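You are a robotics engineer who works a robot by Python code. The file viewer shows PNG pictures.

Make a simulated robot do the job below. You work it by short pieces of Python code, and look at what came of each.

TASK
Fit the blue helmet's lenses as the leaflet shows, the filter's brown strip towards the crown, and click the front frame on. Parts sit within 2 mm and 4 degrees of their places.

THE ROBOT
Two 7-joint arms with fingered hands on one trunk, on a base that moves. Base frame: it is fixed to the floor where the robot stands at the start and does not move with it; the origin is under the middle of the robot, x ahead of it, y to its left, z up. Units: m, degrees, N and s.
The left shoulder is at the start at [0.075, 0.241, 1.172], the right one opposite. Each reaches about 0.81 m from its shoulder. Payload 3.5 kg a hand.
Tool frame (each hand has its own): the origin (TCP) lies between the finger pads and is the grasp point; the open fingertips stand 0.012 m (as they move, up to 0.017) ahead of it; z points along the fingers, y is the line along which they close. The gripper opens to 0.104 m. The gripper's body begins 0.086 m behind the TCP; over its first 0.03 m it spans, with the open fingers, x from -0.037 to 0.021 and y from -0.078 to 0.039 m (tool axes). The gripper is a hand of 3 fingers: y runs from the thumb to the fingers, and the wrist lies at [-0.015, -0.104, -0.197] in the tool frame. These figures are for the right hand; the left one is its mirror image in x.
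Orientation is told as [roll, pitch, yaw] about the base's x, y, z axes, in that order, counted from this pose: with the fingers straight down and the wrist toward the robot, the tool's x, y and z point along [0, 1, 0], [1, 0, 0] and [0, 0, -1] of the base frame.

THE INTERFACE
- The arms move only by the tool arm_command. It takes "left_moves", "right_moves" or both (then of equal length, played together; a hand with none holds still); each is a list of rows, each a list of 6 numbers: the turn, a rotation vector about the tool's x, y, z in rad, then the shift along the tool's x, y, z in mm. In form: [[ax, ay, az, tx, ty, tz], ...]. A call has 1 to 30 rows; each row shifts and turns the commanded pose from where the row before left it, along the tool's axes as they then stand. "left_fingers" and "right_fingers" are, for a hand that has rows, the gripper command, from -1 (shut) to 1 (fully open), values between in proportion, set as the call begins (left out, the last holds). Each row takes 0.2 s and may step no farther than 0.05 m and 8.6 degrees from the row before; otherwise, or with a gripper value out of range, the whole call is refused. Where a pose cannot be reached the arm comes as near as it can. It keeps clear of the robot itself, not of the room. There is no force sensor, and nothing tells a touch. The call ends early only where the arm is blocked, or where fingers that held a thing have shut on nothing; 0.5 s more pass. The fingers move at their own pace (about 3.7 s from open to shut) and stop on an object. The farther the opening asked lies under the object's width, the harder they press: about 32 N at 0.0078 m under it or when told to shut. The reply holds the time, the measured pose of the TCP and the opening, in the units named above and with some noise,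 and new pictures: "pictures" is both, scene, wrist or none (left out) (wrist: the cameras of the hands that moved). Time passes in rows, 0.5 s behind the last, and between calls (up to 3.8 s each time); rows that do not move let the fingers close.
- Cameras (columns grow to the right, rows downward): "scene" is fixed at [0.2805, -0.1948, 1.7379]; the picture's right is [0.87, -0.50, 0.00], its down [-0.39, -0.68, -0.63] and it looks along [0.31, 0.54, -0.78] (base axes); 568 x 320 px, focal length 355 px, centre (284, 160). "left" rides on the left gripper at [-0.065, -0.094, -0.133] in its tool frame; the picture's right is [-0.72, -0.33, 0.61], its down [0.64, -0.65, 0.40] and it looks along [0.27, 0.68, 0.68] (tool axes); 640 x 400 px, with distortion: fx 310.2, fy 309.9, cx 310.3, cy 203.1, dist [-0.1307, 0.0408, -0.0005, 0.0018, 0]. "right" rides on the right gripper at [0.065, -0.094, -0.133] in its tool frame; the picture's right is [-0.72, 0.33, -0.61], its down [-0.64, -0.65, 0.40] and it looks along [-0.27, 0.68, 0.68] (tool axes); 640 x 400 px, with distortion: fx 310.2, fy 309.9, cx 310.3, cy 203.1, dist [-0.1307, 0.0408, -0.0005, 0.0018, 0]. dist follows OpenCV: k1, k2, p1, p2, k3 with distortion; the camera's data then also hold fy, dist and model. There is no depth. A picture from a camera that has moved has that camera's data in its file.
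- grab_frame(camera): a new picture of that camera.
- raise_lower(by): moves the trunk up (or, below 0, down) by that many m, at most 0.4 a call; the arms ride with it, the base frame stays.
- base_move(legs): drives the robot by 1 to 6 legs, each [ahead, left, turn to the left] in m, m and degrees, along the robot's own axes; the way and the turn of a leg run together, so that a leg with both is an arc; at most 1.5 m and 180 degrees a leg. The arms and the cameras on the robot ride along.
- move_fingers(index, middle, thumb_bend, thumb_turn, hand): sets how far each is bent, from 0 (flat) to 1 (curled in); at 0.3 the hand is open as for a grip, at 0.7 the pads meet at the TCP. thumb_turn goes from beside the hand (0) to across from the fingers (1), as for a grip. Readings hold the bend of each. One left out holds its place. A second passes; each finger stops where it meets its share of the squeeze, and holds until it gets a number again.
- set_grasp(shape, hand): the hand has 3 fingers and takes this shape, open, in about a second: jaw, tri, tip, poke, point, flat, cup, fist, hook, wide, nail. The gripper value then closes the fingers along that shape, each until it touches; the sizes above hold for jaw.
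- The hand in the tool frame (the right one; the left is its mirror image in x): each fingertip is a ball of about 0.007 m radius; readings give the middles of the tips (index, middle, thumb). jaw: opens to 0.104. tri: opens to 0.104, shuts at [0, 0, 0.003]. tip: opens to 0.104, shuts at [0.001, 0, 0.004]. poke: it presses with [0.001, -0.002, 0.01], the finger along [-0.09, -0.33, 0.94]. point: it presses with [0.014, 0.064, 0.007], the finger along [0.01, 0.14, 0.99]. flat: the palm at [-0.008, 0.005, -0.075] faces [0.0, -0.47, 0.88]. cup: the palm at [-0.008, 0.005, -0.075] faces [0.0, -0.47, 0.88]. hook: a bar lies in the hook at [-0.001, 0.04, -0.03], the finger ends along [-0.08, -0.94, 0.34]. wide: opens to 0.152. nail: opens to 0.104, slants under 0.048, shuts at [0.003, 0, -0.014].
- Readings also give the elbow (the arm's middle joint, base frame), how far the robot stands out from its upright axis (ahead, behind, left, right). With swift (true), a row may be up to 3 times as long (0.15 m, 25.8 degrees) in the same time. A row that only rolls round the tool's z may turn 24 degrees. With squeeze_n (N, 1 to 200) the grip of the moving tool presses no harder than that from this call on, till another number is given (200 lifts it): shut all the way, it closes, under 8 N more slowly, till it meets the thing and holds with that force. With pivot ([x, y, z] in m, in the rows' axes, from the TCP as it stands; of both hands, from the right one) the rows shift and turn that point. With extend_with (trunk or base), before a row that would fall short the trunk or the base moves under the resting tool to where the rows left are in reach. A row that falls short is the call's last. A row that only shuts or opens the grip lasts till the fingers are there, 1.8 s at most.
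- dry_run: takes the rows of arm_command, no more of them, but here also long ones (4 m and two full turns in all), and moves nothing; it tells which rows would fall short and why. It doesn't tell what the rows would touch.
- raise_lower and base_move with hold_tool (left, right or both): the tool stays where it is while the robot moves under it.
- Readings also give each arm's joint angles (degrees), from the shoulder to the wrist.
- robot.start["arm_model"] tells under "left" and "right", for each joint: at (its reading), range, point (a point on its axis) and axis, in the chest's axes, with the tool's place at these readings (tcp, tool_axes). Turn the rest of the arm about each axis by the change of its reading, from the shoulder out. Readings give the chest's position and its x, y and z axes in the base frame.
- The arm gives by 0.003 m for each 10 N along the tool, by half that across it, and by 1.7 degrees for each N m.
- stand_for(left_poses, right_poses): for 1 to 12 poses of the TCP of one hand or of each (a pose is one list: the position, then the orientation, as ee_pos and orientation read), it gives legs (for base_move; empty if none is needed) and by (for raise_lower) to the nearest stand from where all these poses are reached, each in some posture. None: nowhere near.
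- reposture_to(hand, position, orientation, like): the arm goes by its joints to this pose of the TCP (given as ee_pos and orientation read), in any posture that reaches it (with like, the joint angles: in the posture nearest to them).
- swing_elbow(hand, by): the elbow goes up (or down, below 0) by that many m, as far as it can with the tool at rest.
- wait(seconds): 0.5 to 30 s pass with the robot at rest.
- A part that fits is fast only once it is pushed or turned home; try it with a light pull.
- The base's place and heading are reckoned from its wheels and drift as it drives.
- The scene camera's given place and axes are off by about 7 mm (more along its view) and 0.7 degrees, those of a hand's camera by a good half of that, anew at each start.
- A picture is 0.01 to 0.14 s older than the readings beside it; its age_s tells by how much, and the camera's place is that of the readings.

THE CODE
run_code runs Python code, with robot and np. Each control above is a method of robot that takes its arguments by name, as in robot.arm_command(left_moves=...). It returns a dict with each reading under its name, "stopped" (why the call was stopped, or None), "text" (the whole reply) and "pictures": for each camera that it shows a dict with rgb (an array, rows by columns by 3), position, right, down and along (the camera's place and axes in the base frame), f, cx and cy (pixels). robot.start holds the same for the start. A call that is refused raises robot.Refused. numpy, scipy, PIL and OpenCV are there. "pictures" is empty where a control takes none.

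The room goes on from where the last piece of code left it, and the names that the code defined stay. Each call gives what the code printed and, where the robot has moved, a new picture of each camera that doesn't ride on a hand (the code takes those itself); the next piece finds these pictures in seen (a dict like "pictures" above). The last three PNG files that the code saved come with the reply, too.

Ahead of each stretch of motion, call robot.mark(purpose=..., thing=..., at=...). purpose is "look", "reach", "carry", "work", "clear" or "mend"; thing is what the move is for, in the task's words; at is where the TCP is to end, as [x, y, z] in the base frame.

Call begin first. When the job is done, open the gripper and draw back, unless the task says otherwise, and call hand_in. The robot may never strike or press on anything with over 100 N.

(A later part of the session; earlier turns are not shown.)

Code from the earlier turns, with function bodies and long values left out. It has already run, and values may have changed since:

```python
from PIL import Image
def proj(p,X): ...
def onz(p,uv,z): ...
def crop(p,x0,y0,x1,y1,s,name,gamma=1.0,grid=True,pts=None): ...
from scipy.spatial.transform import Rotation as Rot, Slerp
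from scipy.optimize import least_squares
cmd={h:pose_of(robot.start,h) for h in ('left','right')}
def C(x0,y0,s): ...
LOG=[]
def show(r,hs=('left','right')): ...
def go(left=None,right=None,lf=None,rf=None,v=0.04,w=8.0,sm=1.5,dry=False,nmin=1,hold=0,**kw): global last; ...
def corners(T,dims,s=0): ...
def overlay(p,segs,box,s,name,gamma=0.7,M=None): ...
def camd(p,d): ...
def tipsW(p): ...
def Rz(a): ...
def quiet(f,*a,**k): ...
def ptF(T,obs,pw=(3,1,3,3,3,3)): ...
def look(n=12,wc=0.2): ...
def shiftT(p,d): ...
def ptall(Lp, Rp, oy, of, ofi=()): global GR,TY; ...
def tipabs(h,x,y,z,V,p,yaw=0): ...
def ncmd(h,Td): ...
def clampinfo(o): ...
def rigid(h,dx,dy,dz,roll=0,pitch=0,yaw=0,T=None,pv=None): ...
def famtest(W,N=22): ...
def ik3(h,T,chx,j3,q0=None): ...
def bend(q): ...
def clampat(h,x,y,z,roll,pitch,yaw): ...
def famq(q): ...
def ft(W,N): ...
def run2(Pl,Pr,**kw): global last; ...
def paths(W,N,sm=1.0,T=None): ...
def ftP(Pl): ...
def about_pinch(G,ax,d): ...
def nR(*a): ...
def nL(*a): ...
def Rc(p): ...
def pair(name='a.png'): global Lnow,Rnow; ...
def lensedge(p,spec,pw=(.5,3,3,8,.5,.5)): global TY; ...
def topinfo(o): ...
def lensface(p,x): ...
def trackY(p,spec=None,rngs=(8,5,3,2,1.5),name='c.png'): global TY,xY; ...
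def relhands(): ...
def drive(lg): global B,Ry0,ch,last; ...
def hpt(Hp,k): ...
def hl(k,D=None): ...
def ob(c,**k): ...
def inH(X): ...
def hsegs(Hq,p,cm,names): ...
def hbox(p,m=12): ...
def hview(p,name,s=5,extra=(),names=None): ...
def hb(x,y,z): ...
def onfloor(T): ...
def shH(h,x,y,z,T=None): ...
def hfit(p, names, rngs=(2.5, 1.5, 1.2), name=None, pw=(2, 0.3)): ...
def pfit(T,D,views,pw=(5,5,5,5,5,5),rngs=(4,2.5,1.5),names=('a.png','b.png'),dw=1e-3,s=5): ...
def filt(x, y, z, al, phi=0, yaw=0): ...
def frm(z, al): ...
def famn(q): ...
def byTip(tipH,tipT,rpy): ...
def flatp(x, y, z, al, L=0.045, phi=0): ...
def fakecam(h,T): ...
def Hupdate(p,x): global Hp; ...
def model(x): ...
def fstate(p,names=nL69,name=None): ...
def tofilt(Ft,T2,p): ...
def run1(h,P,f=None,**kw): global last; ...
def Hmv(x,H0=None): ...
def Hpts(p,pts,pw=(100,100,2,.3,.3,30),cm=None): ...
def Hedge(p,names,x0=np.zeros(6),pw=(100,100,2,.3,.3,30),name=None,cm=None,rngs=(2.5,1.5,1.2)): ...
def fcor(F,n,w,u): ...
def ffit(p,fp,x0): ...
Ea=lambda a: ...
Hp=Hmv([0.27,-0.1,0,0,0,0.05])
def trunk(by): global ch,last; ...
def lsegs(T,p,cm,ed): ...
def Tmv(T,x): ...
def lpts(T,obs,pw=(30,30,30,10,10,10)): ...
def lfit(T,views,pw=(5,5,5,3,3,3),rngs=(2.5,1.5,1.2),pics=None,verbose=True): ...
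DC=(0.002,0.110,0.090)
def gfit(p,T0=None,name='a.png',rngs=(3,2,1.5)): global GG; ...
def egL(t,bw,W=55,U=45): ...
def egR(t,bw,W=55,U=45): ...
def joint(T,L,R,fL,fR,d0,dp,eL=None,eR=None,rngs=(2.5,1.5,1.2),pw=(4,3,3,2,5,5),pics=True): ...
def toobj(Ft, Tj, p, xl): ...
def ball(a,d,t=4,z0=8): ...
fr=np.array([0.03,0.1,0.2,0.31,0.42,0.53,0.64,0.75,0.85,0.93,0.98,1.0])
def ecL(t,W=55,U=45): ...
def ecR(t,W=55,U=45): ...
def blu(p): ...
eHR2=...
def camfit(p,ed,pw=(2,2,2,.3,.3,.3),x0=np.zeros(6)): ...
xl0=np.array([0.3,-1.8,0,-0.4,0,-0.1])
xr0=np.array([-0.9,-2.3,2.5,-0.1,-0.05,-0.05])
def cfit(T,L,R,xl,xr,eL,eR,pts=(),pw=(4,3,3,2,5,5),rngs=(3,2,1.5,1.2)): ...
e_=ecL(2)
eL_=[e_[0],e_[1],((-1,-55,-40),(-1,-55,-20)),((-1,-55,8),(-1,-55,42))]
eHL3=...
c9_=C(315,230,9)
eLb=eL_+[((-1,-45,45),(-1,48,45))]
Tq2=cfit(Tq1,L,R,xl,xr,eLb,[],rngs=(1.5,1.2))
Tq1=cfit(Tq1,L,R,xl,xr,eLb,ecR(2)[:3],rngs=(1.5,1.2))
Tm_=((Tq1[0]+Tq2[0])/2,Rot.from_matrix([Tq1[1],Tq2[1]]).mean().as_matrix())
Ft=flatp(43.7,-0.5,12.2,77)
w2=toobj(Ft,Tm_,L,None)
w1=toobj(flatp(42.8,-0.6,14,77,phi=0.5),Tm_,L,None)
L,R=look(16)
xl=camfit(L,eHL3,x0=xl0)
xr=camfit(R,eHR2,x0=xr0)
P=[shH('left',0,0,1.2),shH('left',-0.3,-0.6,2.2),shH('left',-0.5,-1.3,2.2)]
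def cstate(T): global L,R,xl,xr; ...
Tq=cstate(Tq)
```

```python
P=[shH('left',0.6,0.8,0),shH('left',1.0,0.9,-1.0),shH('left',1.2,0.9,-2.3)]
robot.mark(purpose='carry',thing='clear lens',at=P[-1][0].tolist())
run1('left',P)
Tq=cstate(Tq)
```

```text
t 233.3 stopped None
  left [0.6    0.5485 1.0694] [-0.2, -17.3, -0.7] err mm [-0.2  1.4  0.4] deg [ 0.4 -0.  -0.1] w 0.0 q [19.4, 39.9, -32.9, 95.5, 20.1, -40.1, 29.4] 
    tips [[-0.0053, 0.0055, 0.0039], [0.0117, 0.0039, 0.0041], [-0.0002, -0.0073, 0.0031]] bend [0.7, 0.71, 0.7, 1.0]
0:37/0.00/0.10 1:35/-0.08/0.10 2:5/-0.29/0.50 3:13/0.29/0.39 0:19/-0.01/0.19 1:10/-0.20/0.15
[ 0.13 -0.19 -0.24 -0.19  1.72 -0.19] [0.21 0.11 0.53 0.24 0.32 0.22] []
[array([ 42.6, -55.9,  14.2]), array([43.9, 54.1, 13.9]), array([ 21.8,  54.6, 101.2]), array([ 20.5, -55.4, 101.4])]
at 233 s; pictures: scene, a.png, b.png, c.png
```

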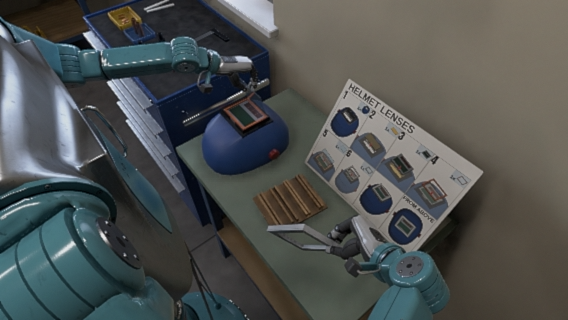

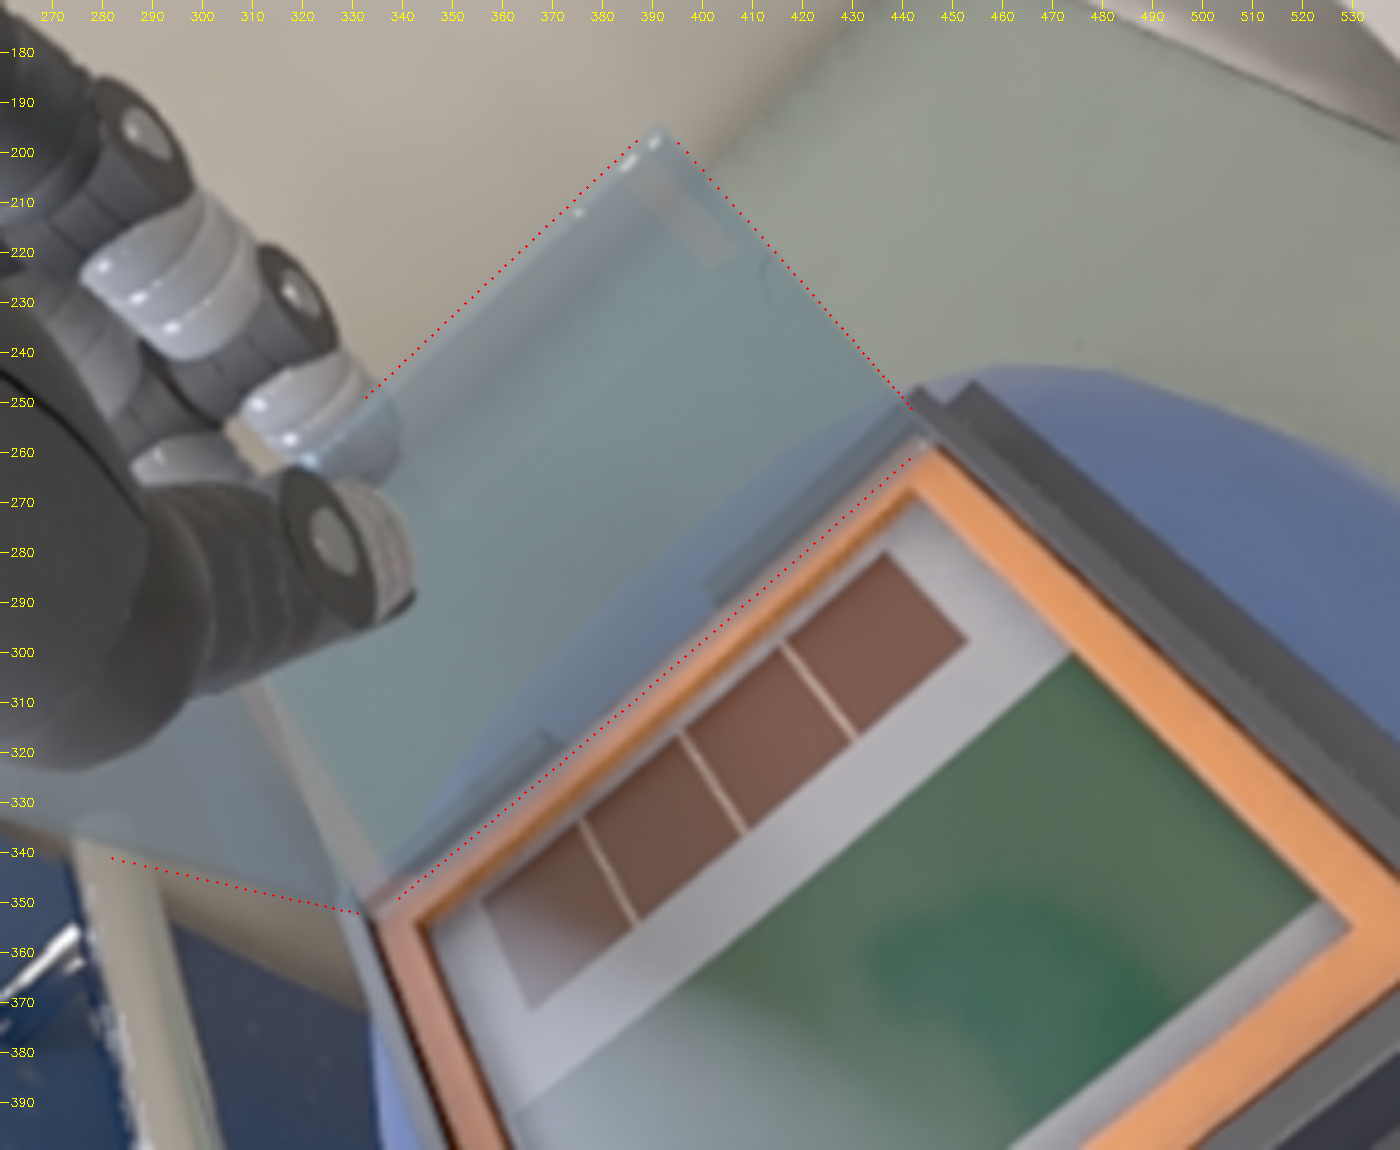

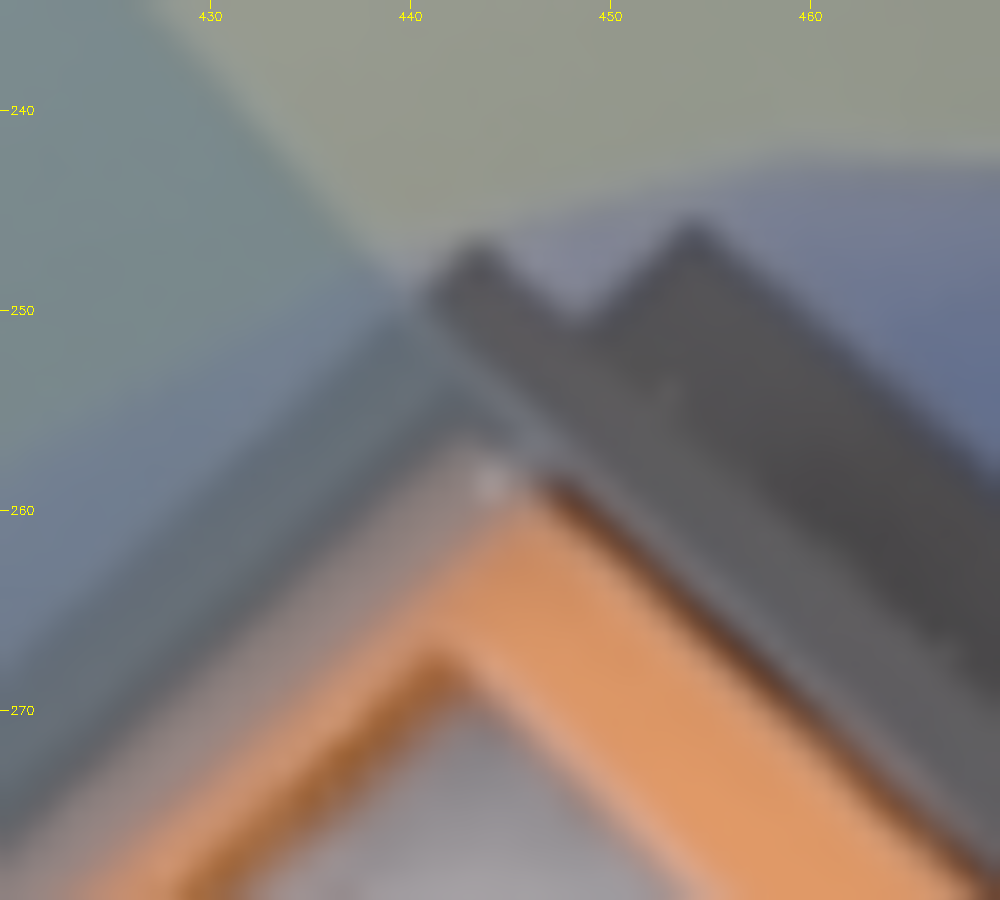

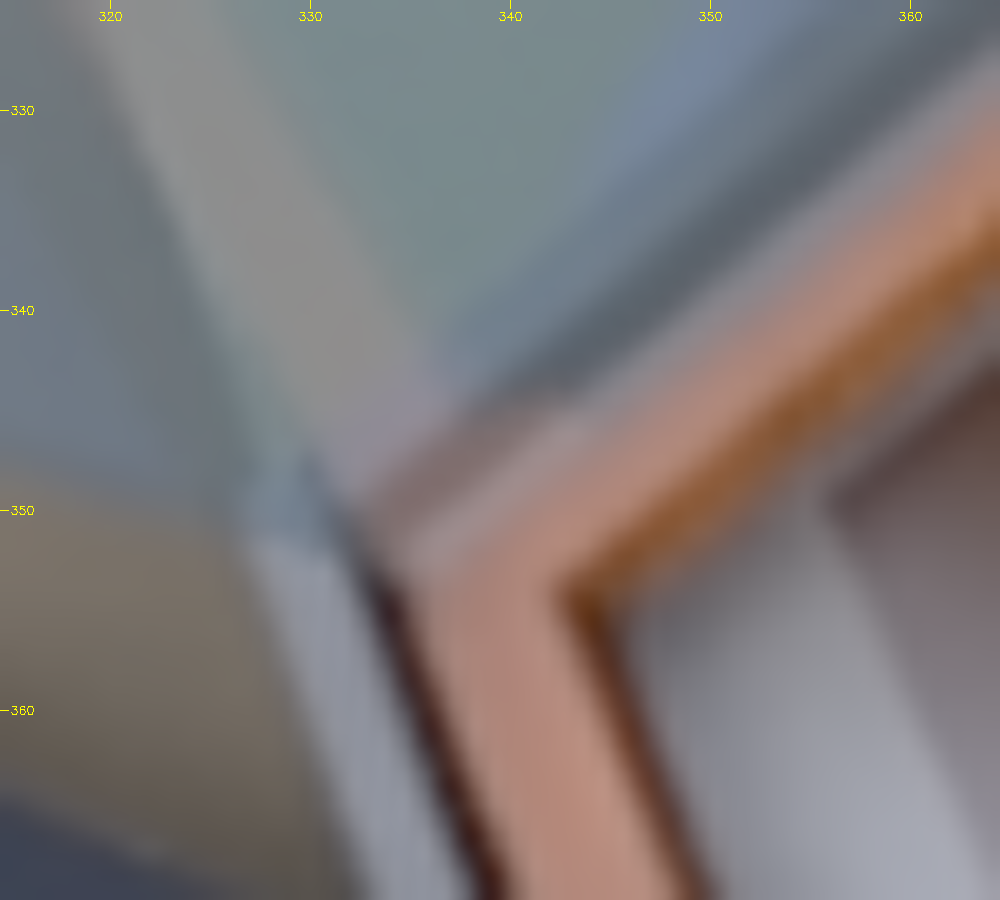

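```python
L92,R92=L,R
P=[shH('left',0.2,0.5,-0.6),shH('left',0.4,0.7,-1.4)]
robot.mark(purpose='carry',thing='clear lens',at=P[-1][0].tolist())
run1('left',P)
eL_=[e_[0],e_[1],((-1,-55,-44),(-1,-55,-30)),((-1,-55,10),(-1,-55,42))]
Tq=cstate(flatp(43,-0.7,12.5,77));L93,R93=L,R
crop(R92,215,15,270,85,10,'a1.png',0.6);crop(R93,215,15,270,85,10,'a2.png',0.6)
Image.fromarray(np.hstack([np.array(Image.open(n)) for n in ('a1.png','a2.png')])).save('a.png')
crop(L,420,235,470,280,20,'b.png',0.6);crop(L,315,325,365,370,20,'c.png',0.6)
```

```text
t 233.8 stopped None
  left [0.5999 0.5486 1.0692] [-0.3, -17.4, -0.7] err mm [-0.6  0.8  1.6] deg [ 0.3 -0.1 -0.1] w 0.0 q [19.3, 39.9, -32.9, 95.5, 20.0, -40.1, 29.4] 
    tips [[-0.0053, 0.0055, 0.0039], [0.0117, 0.0039, 0.0041], [-0.0002, -0.0073, 0.0031]] bend [0.7, 0.71, 0.7, 1.0]
0:37/-0.00/0.10 1:35/-0.10/0.10 2:4/-0.14/0.45 3:12/0.26/0.26 0:19/-0.00/0.11 1:9/-0.19/0.01
[-0.33 -0.08 -1.06 -0.39  1.01  0.74] [0.2  0.11 0.52 0.24 0.32 0.21] []
[array([ 42.4, -55.9,  13.8]), array([44. , 54.1, 13.4]), array([ 22.2,  54.7, 100.8]), array([ 20.6, -55.3, 101.2])]
at 234 s; pictures: scene, a.png, b.png, c.png
```

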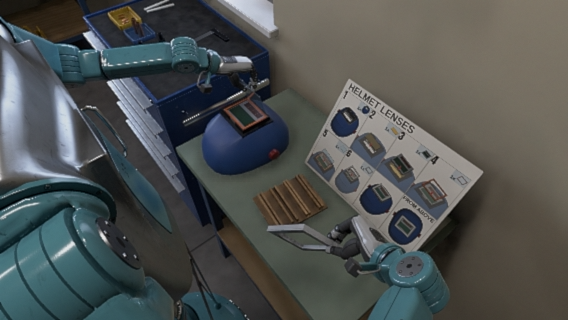

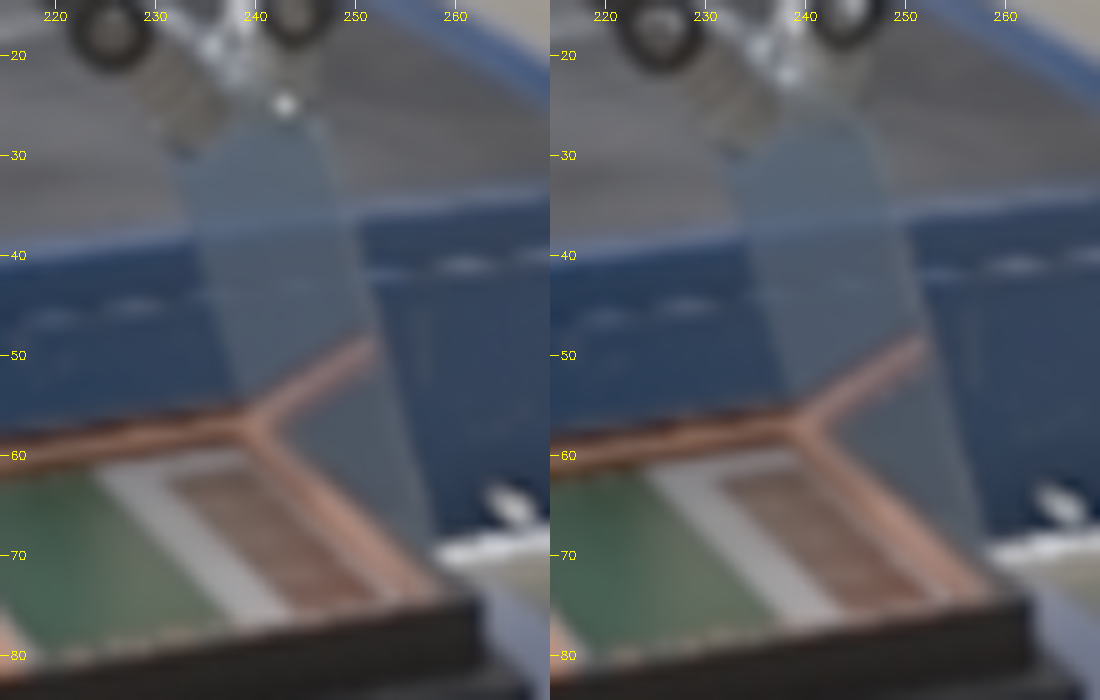

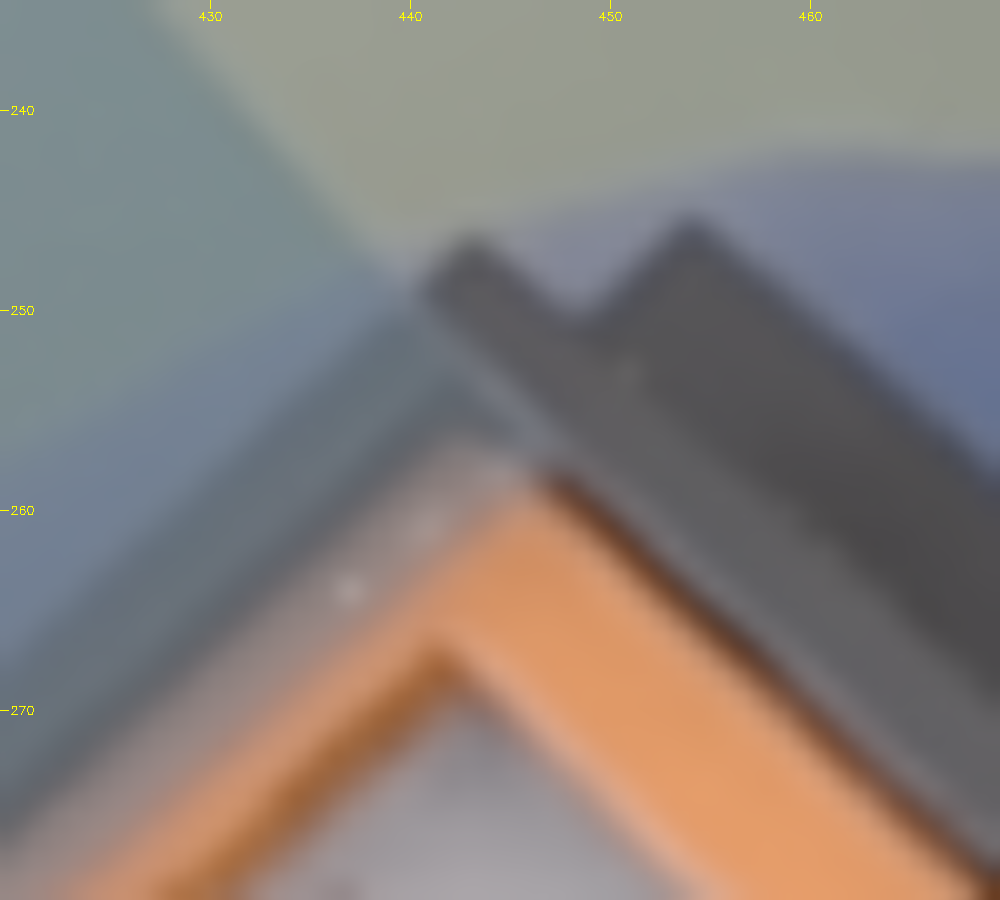

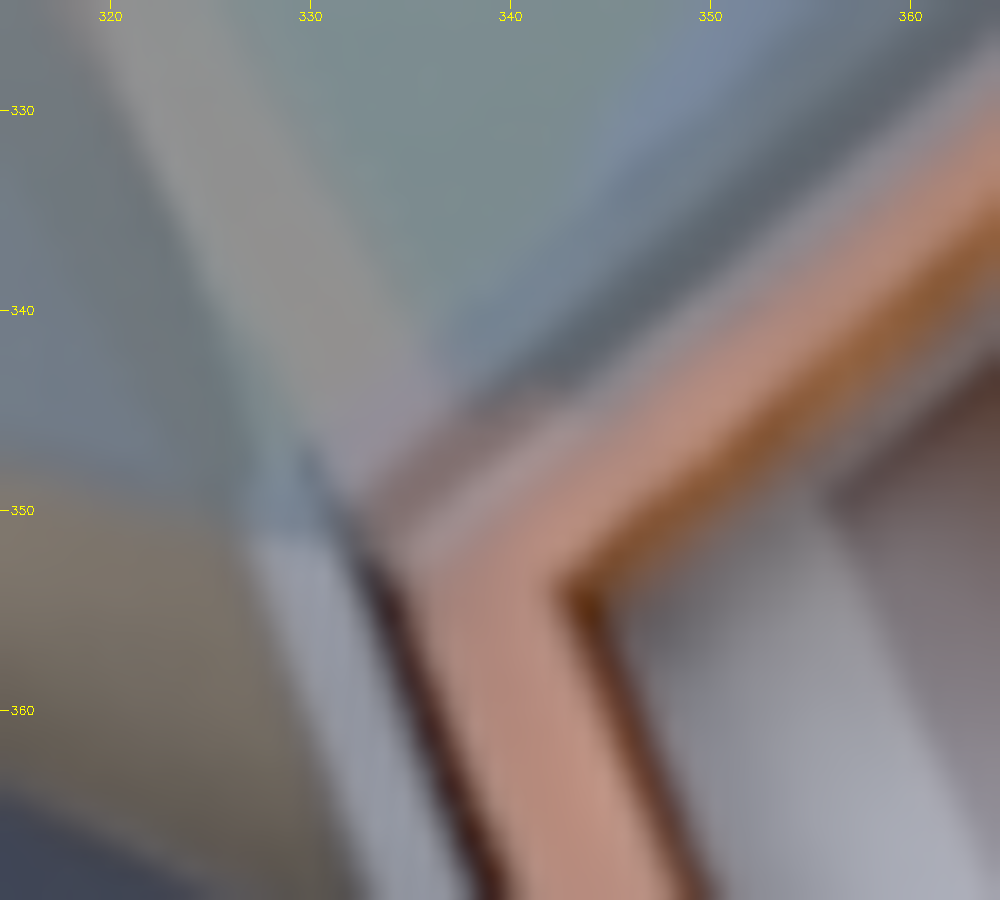

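```python
r=robot.move_fingers(index=0.3,middle=0.3,hand='left');last=r;LOG.append((r,dict(cmd)));show(r,['left'])
Tq=cstate(Tq);L94,R94=L,R;print(inH(tipsW(L)))
```

```text
t 235.1 stopped None
  left [0.5997 0.5479 1.0691] [-0.3, -17.1, -0.6] err mm [-0.8  0.1  1.5] deg [0.3 0.2 0. ] w 0.0208 q [19.3, 39.9, -32.9, 95.4, 20.0, -40.0, 29.4] 
    tips [[-0.005, 0.028, 0.0071], [0.011, 0.0216, 0.0074], [-0.0002, -0.0073, 0.0031]] bend [0.51, 0.57, 0.71, 1.0]
0:37/-0.00/0.10 1:36/0.01/0.10 2:5/-0.21/0.49 3:11/0.29/0.48 0:20/0.02/0.32 1:10/-0.03/0.22
[ 0.93 -0.   -1.18  0.07 -0.71 -0.04] [0.21 0.11 0.52 0.24 0.32 0.24] []
[array([ 42.6, -55.9,  15. ]), array([44. , 54.1, 14.7]), array([ 23.3,  54.6, 102.3]), array([ 21.9, -55.4, 102.6])]
[[51.9 -8.4 95.5]
 [48.2  8.2 93.2]
 [18.   1.3 88.9]]
at 235 s; pictures: scene, a.png, b.png, c.png
```

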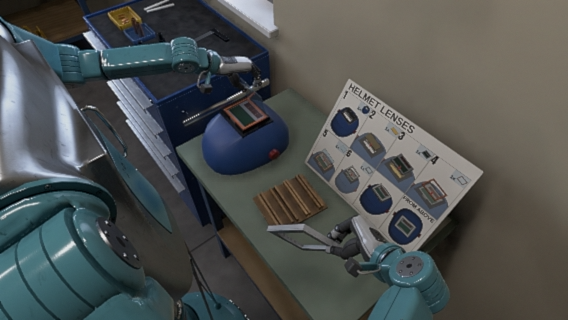

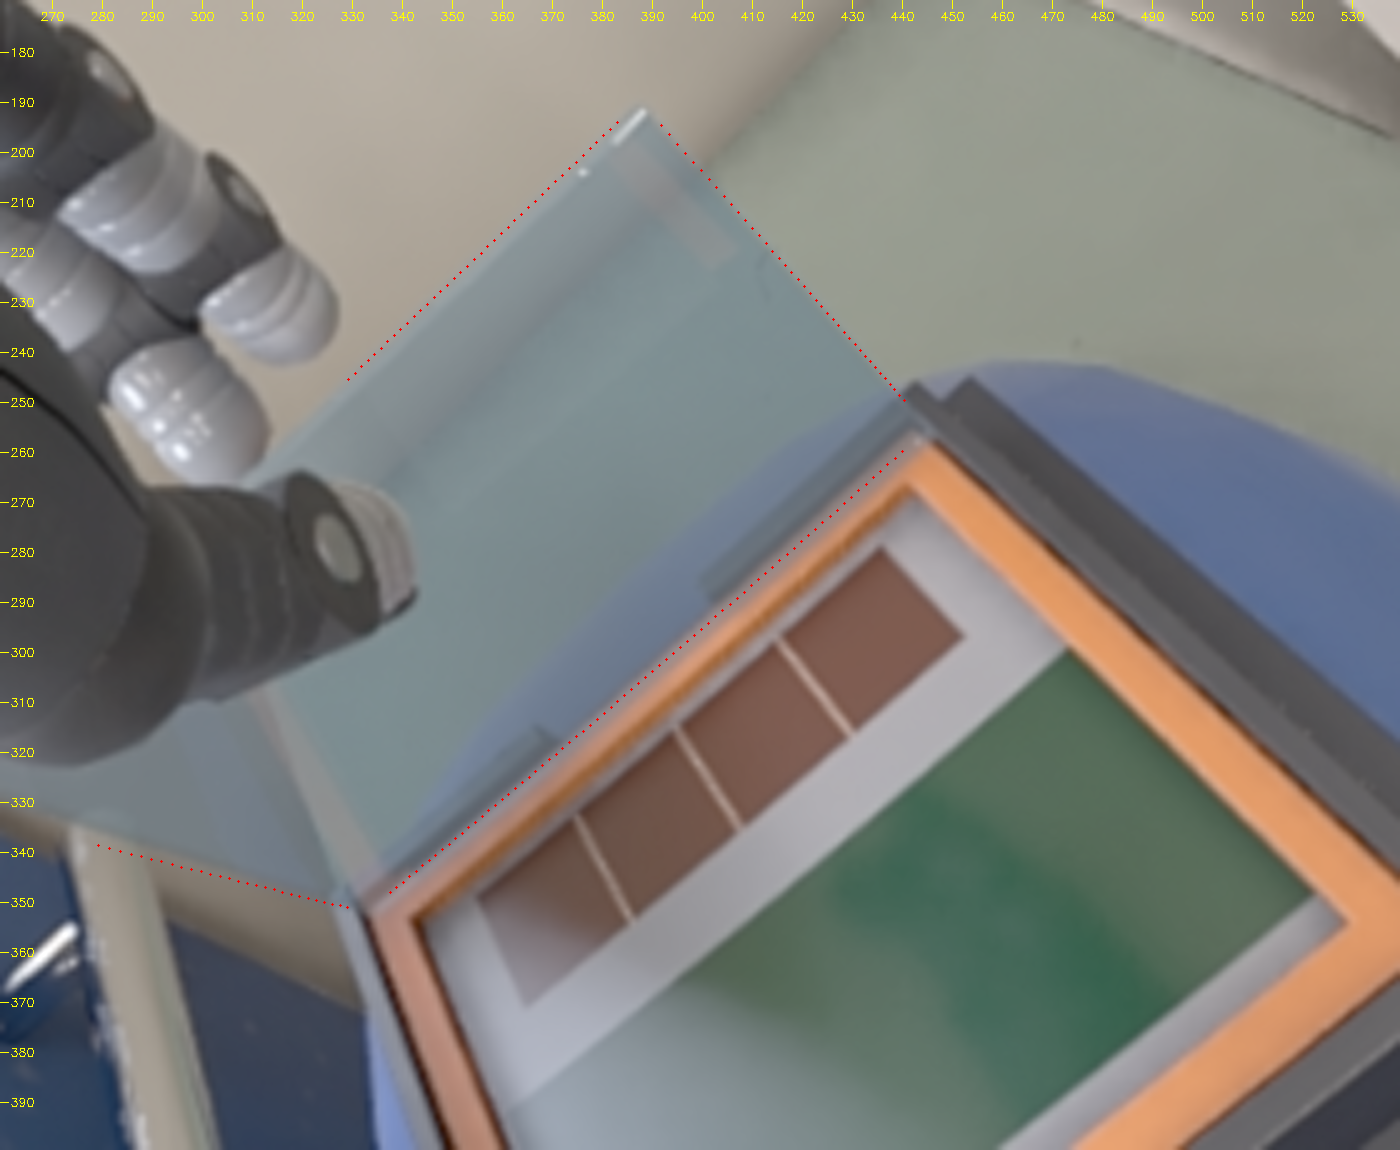

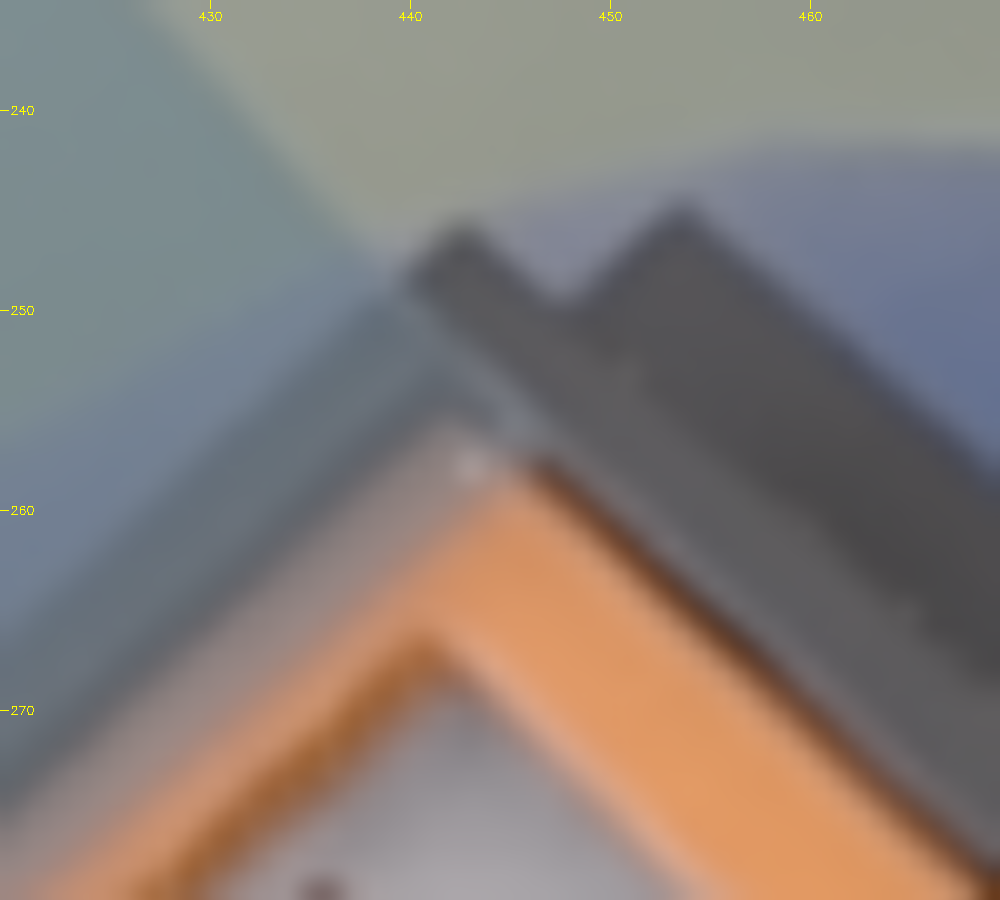

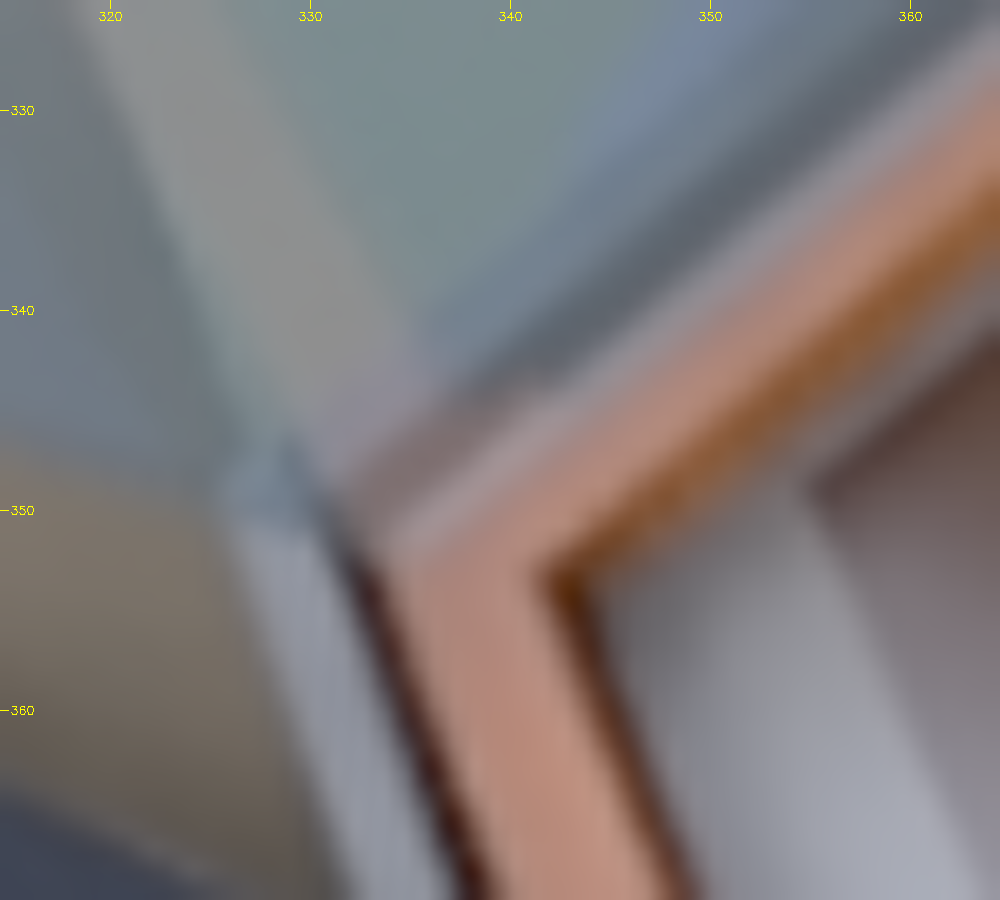

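```python
a0_=76.7
als=a0_+(13.5-a0_)*fr;ds=np.interp(als,[13.5,30,60,a0_],[85.3,83.3,82.5,82.3])
b00=ball(a0_,82.3,2,12);print(b00,ball(als[-1],ds[-1],2,12))
P=[shH('left',*(ball(a,d,2,12)-b00+[0,0.5*f_,0.8*f_])) for a,d,f_ in zip(als,ds,fr)]
robot.mark(purpose='carry',thing='clear lens',at=P[-1][0].tolist())
run1('left',P)
L,R=look(16);L95,R95=L,R;print(inH(tipsW(L)))
crop(L,200,110,500,380,4,'b.png',0.6);crop(R,170,20,290,110,9,'c.png',0.6);crop(L,320,135,450,255,9,'a.png',0.6)
```

```text
[17.4217  0.     90.3672] [-39.5609   0.      24.6201]
t 237.9 stopped None
  left [0.5452 0.542  1.0029] [-0.3, -17.1, -0.6] err mm [1.2 1.2 0.3] deg [0.3 0.2 0. ] w 0.0513 q [6.0, 38.4, -29.5, 95.5, 9.9, -31.2, 33.1] 
    tips [[-0.0062, 0.0592, 0.0027], [0.0113, 0.0593, 0.0039], [-0.0002, -0.0073, 0.0031]] bend [0.3, 0.3, 0.73, 1.0]
[[ 23.4 -12.8  43.8]
 [ 26.3   4.5  42.5]
 [-38.5   2.2  23.7]]
at 238 s; pictures: scene, b.png, c.png, a.png
```

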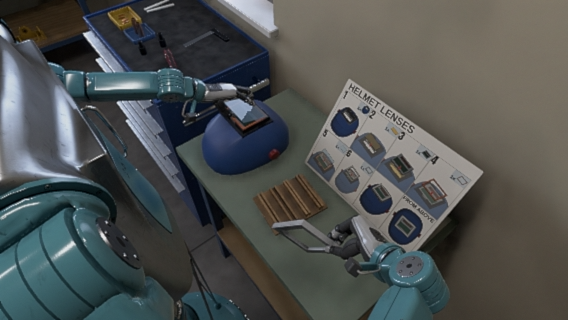

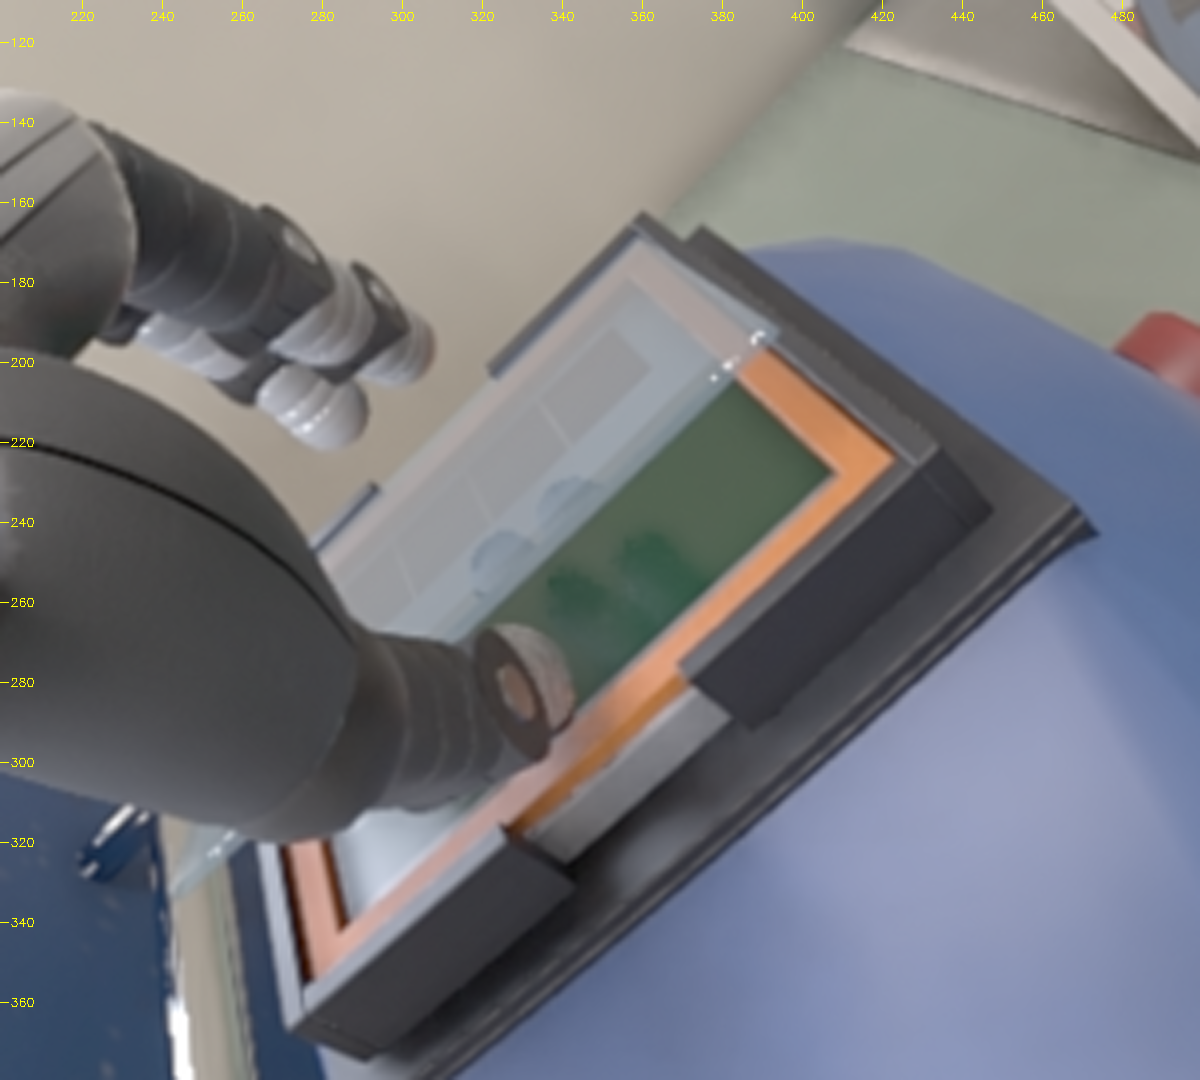

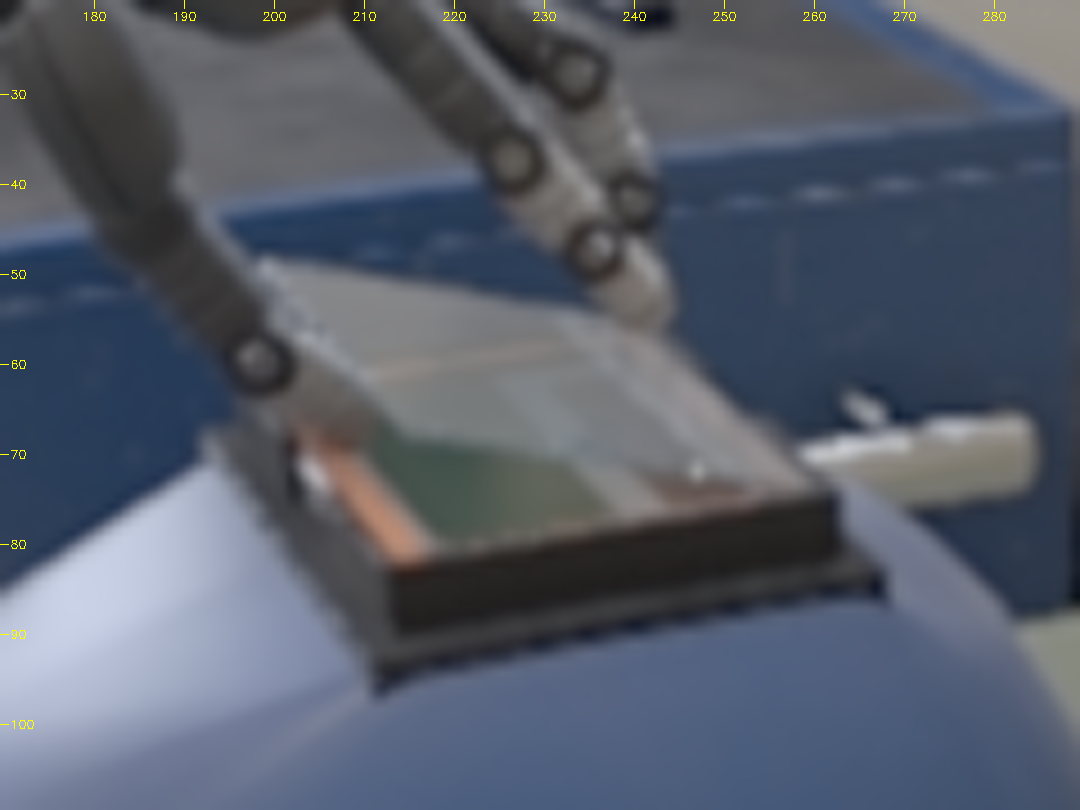

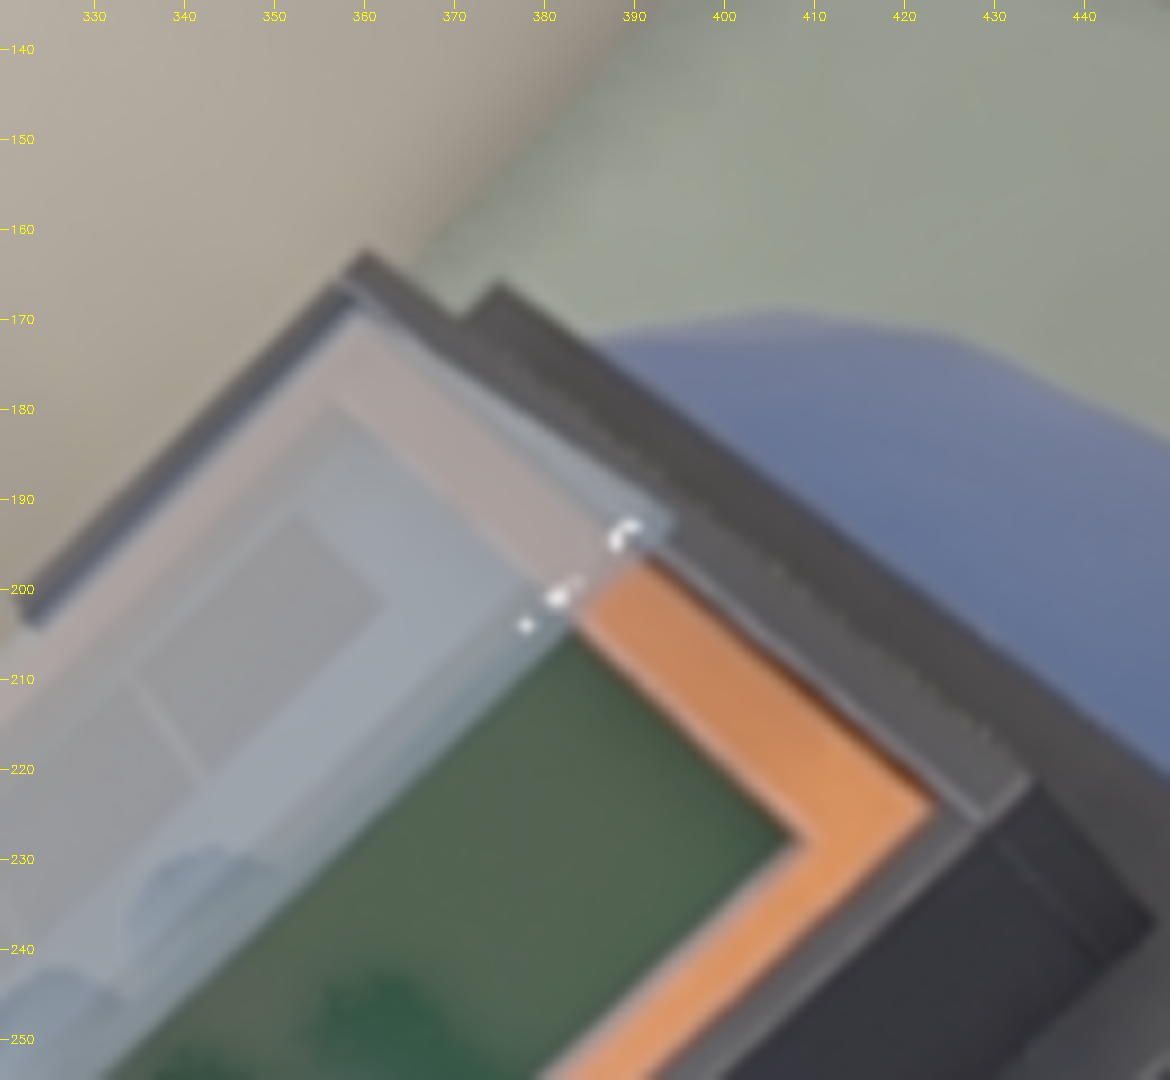

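```python
eHL4=[((54,-66.8,0),(-54,-66.8,0)),((-56.7,-62,0),(-56.7,40,0)),((-49.8,20,14.1),(-49.8,57,14.1)),((-45.9,20,14.1),(-45.9,52,14.1)),((-45.9,-20,14.1),(-45.9,-52,14.1)),((49.8,-18,14.1),(49.8,-57,14.1)),((-48,59.9,14.1),(-15,59.9,14.1)),((-44,56.1,14.1),(-15,56.1,14.1))]
xl=camfit(L,eHL4,x0=xl0);cl=camd(L,xl)
cb=C(200,110,4);ca=C(320,135,9)
ob_=[((1,55,-45),ca(668,508)),((-1,55,-45),ca(679,527)),((-1,-55,-45),cb(175,899))]
def f(x):
    F=flatp(x[0],x[1],13,x[2]);F=(F[0],F[1]);piv=Hp[0]+Hp[1]@np.array([x[0],x[1],13])/1e3;Q=(piv+Rz(x[3])@(F[0]-piv),Rz(x[3])@F[1]);f.Q=Q
    return np.r_[np.concatenate([proj(cl,Q[0]+Q[1]@np.array(a)/1e3)[0]-np.array(uv) for a,uv in ob_]),(x[0]-45)/1,(x[1]+0.8)/0.5]
s=least_squares(f,[45,-0.8,15,0]);f(s.x);print(s.x.round(2),s.fun.round(1),[inH(c) for c in corners(f.Q,DC)])
overlay(L,lsegs(Hp,L,cl,eHL4)+lsegs(f.Q,L,cl,[((1,55,-45),(1,55,45)),((-1,55,-45),(-1,-55,-45)),((1,55,45),(1,-20,45)),((-1,-55,-45),(-1,-55,-20))]),(220,140,480,380),5,'a.png',0.6)
print('ti_N_R',inH(onz(cl,ca(942,795),Hp[0][2]+0.0141)),'ti_N_L',inH(onz(cl,cb(305,988),Hp[0][2]+0.0141)))
```

```text
0:54/-0.01/0.10 1:65/0.88/0.21 2:30/-0.18/0.00 3:25/0.31/0.10 4:31/0.11/0.01 5:25/-0.01/0.00 6:21/0.18/0.01 7:18/-0.21/0.10
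left [ 0.73 -0.61 -0.94 -0.26 -0.02 -0.25]
[44.89 -0.95 16.54 -0.49] [-1.  -0.4  0.5  0.4  0.4  0.3 -0.1 -0.3] [array([ 44.4, -56. ,  13. ]), array([45.4, 54. , 13. ]), array([-40.9,  54.8,  38.6]), array([-41.9, -55.2,  38.6])]
ti_N_R [-45.4 -55.8  14.1] ti_N_L [-45.6  55.1  14.1]
at 238 s; pictures: a.png
```

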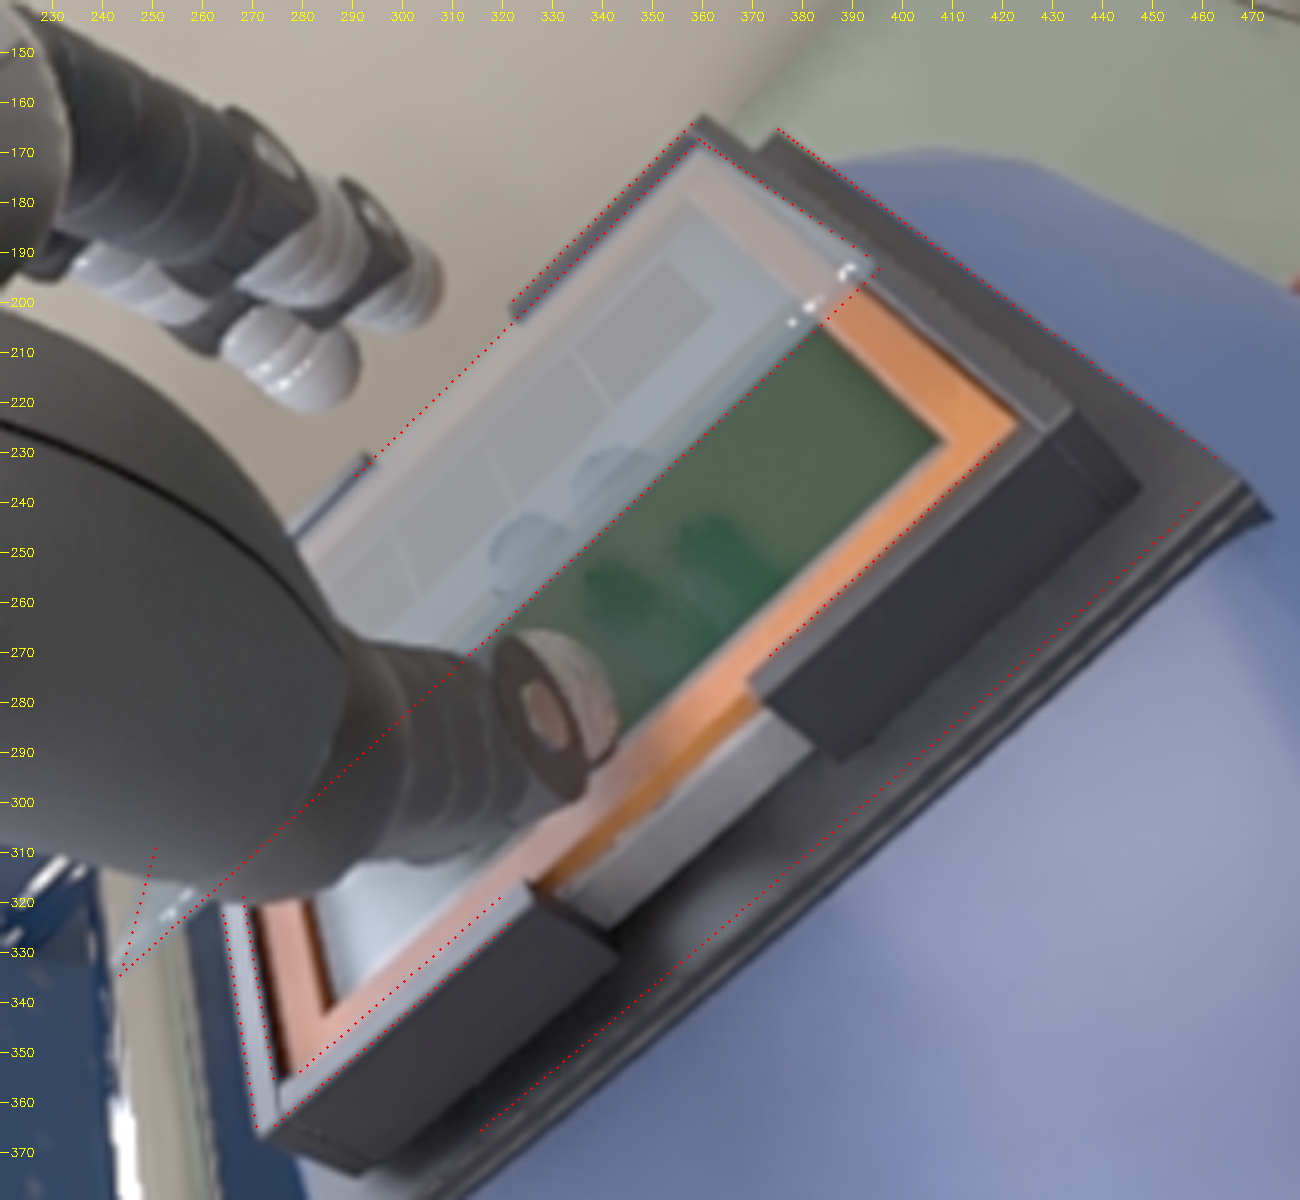

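```python
P=[shH('left',dx,0,dz) for dx,dz in ((-1,-1.2),(-3,-3),(-6,-4.2),(-9,-5.5),(-11.5,-7),(-14,-8.5),(-16.5,-9),(-19,-9))]
robot.mark(purpose='carry',thing='clear lens',at=P[-1][0].tolist())
run1('left',P)
L,R=look(16);L96,R96=L,R;print(inH(tipsW(L)))
crop(L,220,110,480,380,5,'b.png',0.6);crop(R,170,20,290,110,9,'c.png',0.6);crop(L,300,135,450,300,8,'a.png',0.6)
```

```text
t 239.7 stopped None
  left [0.5241 0.5396 0.9948] [-0.3, -17.1, -0.6] err mm [-1.   1.3  1.2] deg [0.3 0.2 0. ] w 0.0503 q [1.7, 38.2, -27.7, 97.4, 7.3, -30.1, 34.0] 
    tips [[-0.0062, 0.0592, 0.0027], [0.0113, 0.0593, 0.0039], [-0.0007, -0.0065, 0.0025]] bend [0.3, 0.3, 0.73, 1.0]
[[  3.6 -12.   34.7]
 [  6.5   5.2  33.5]
 [-57.8   2.4  15.5]]
at 240 s; pictures: scene, b.png, c.png, a.png
```

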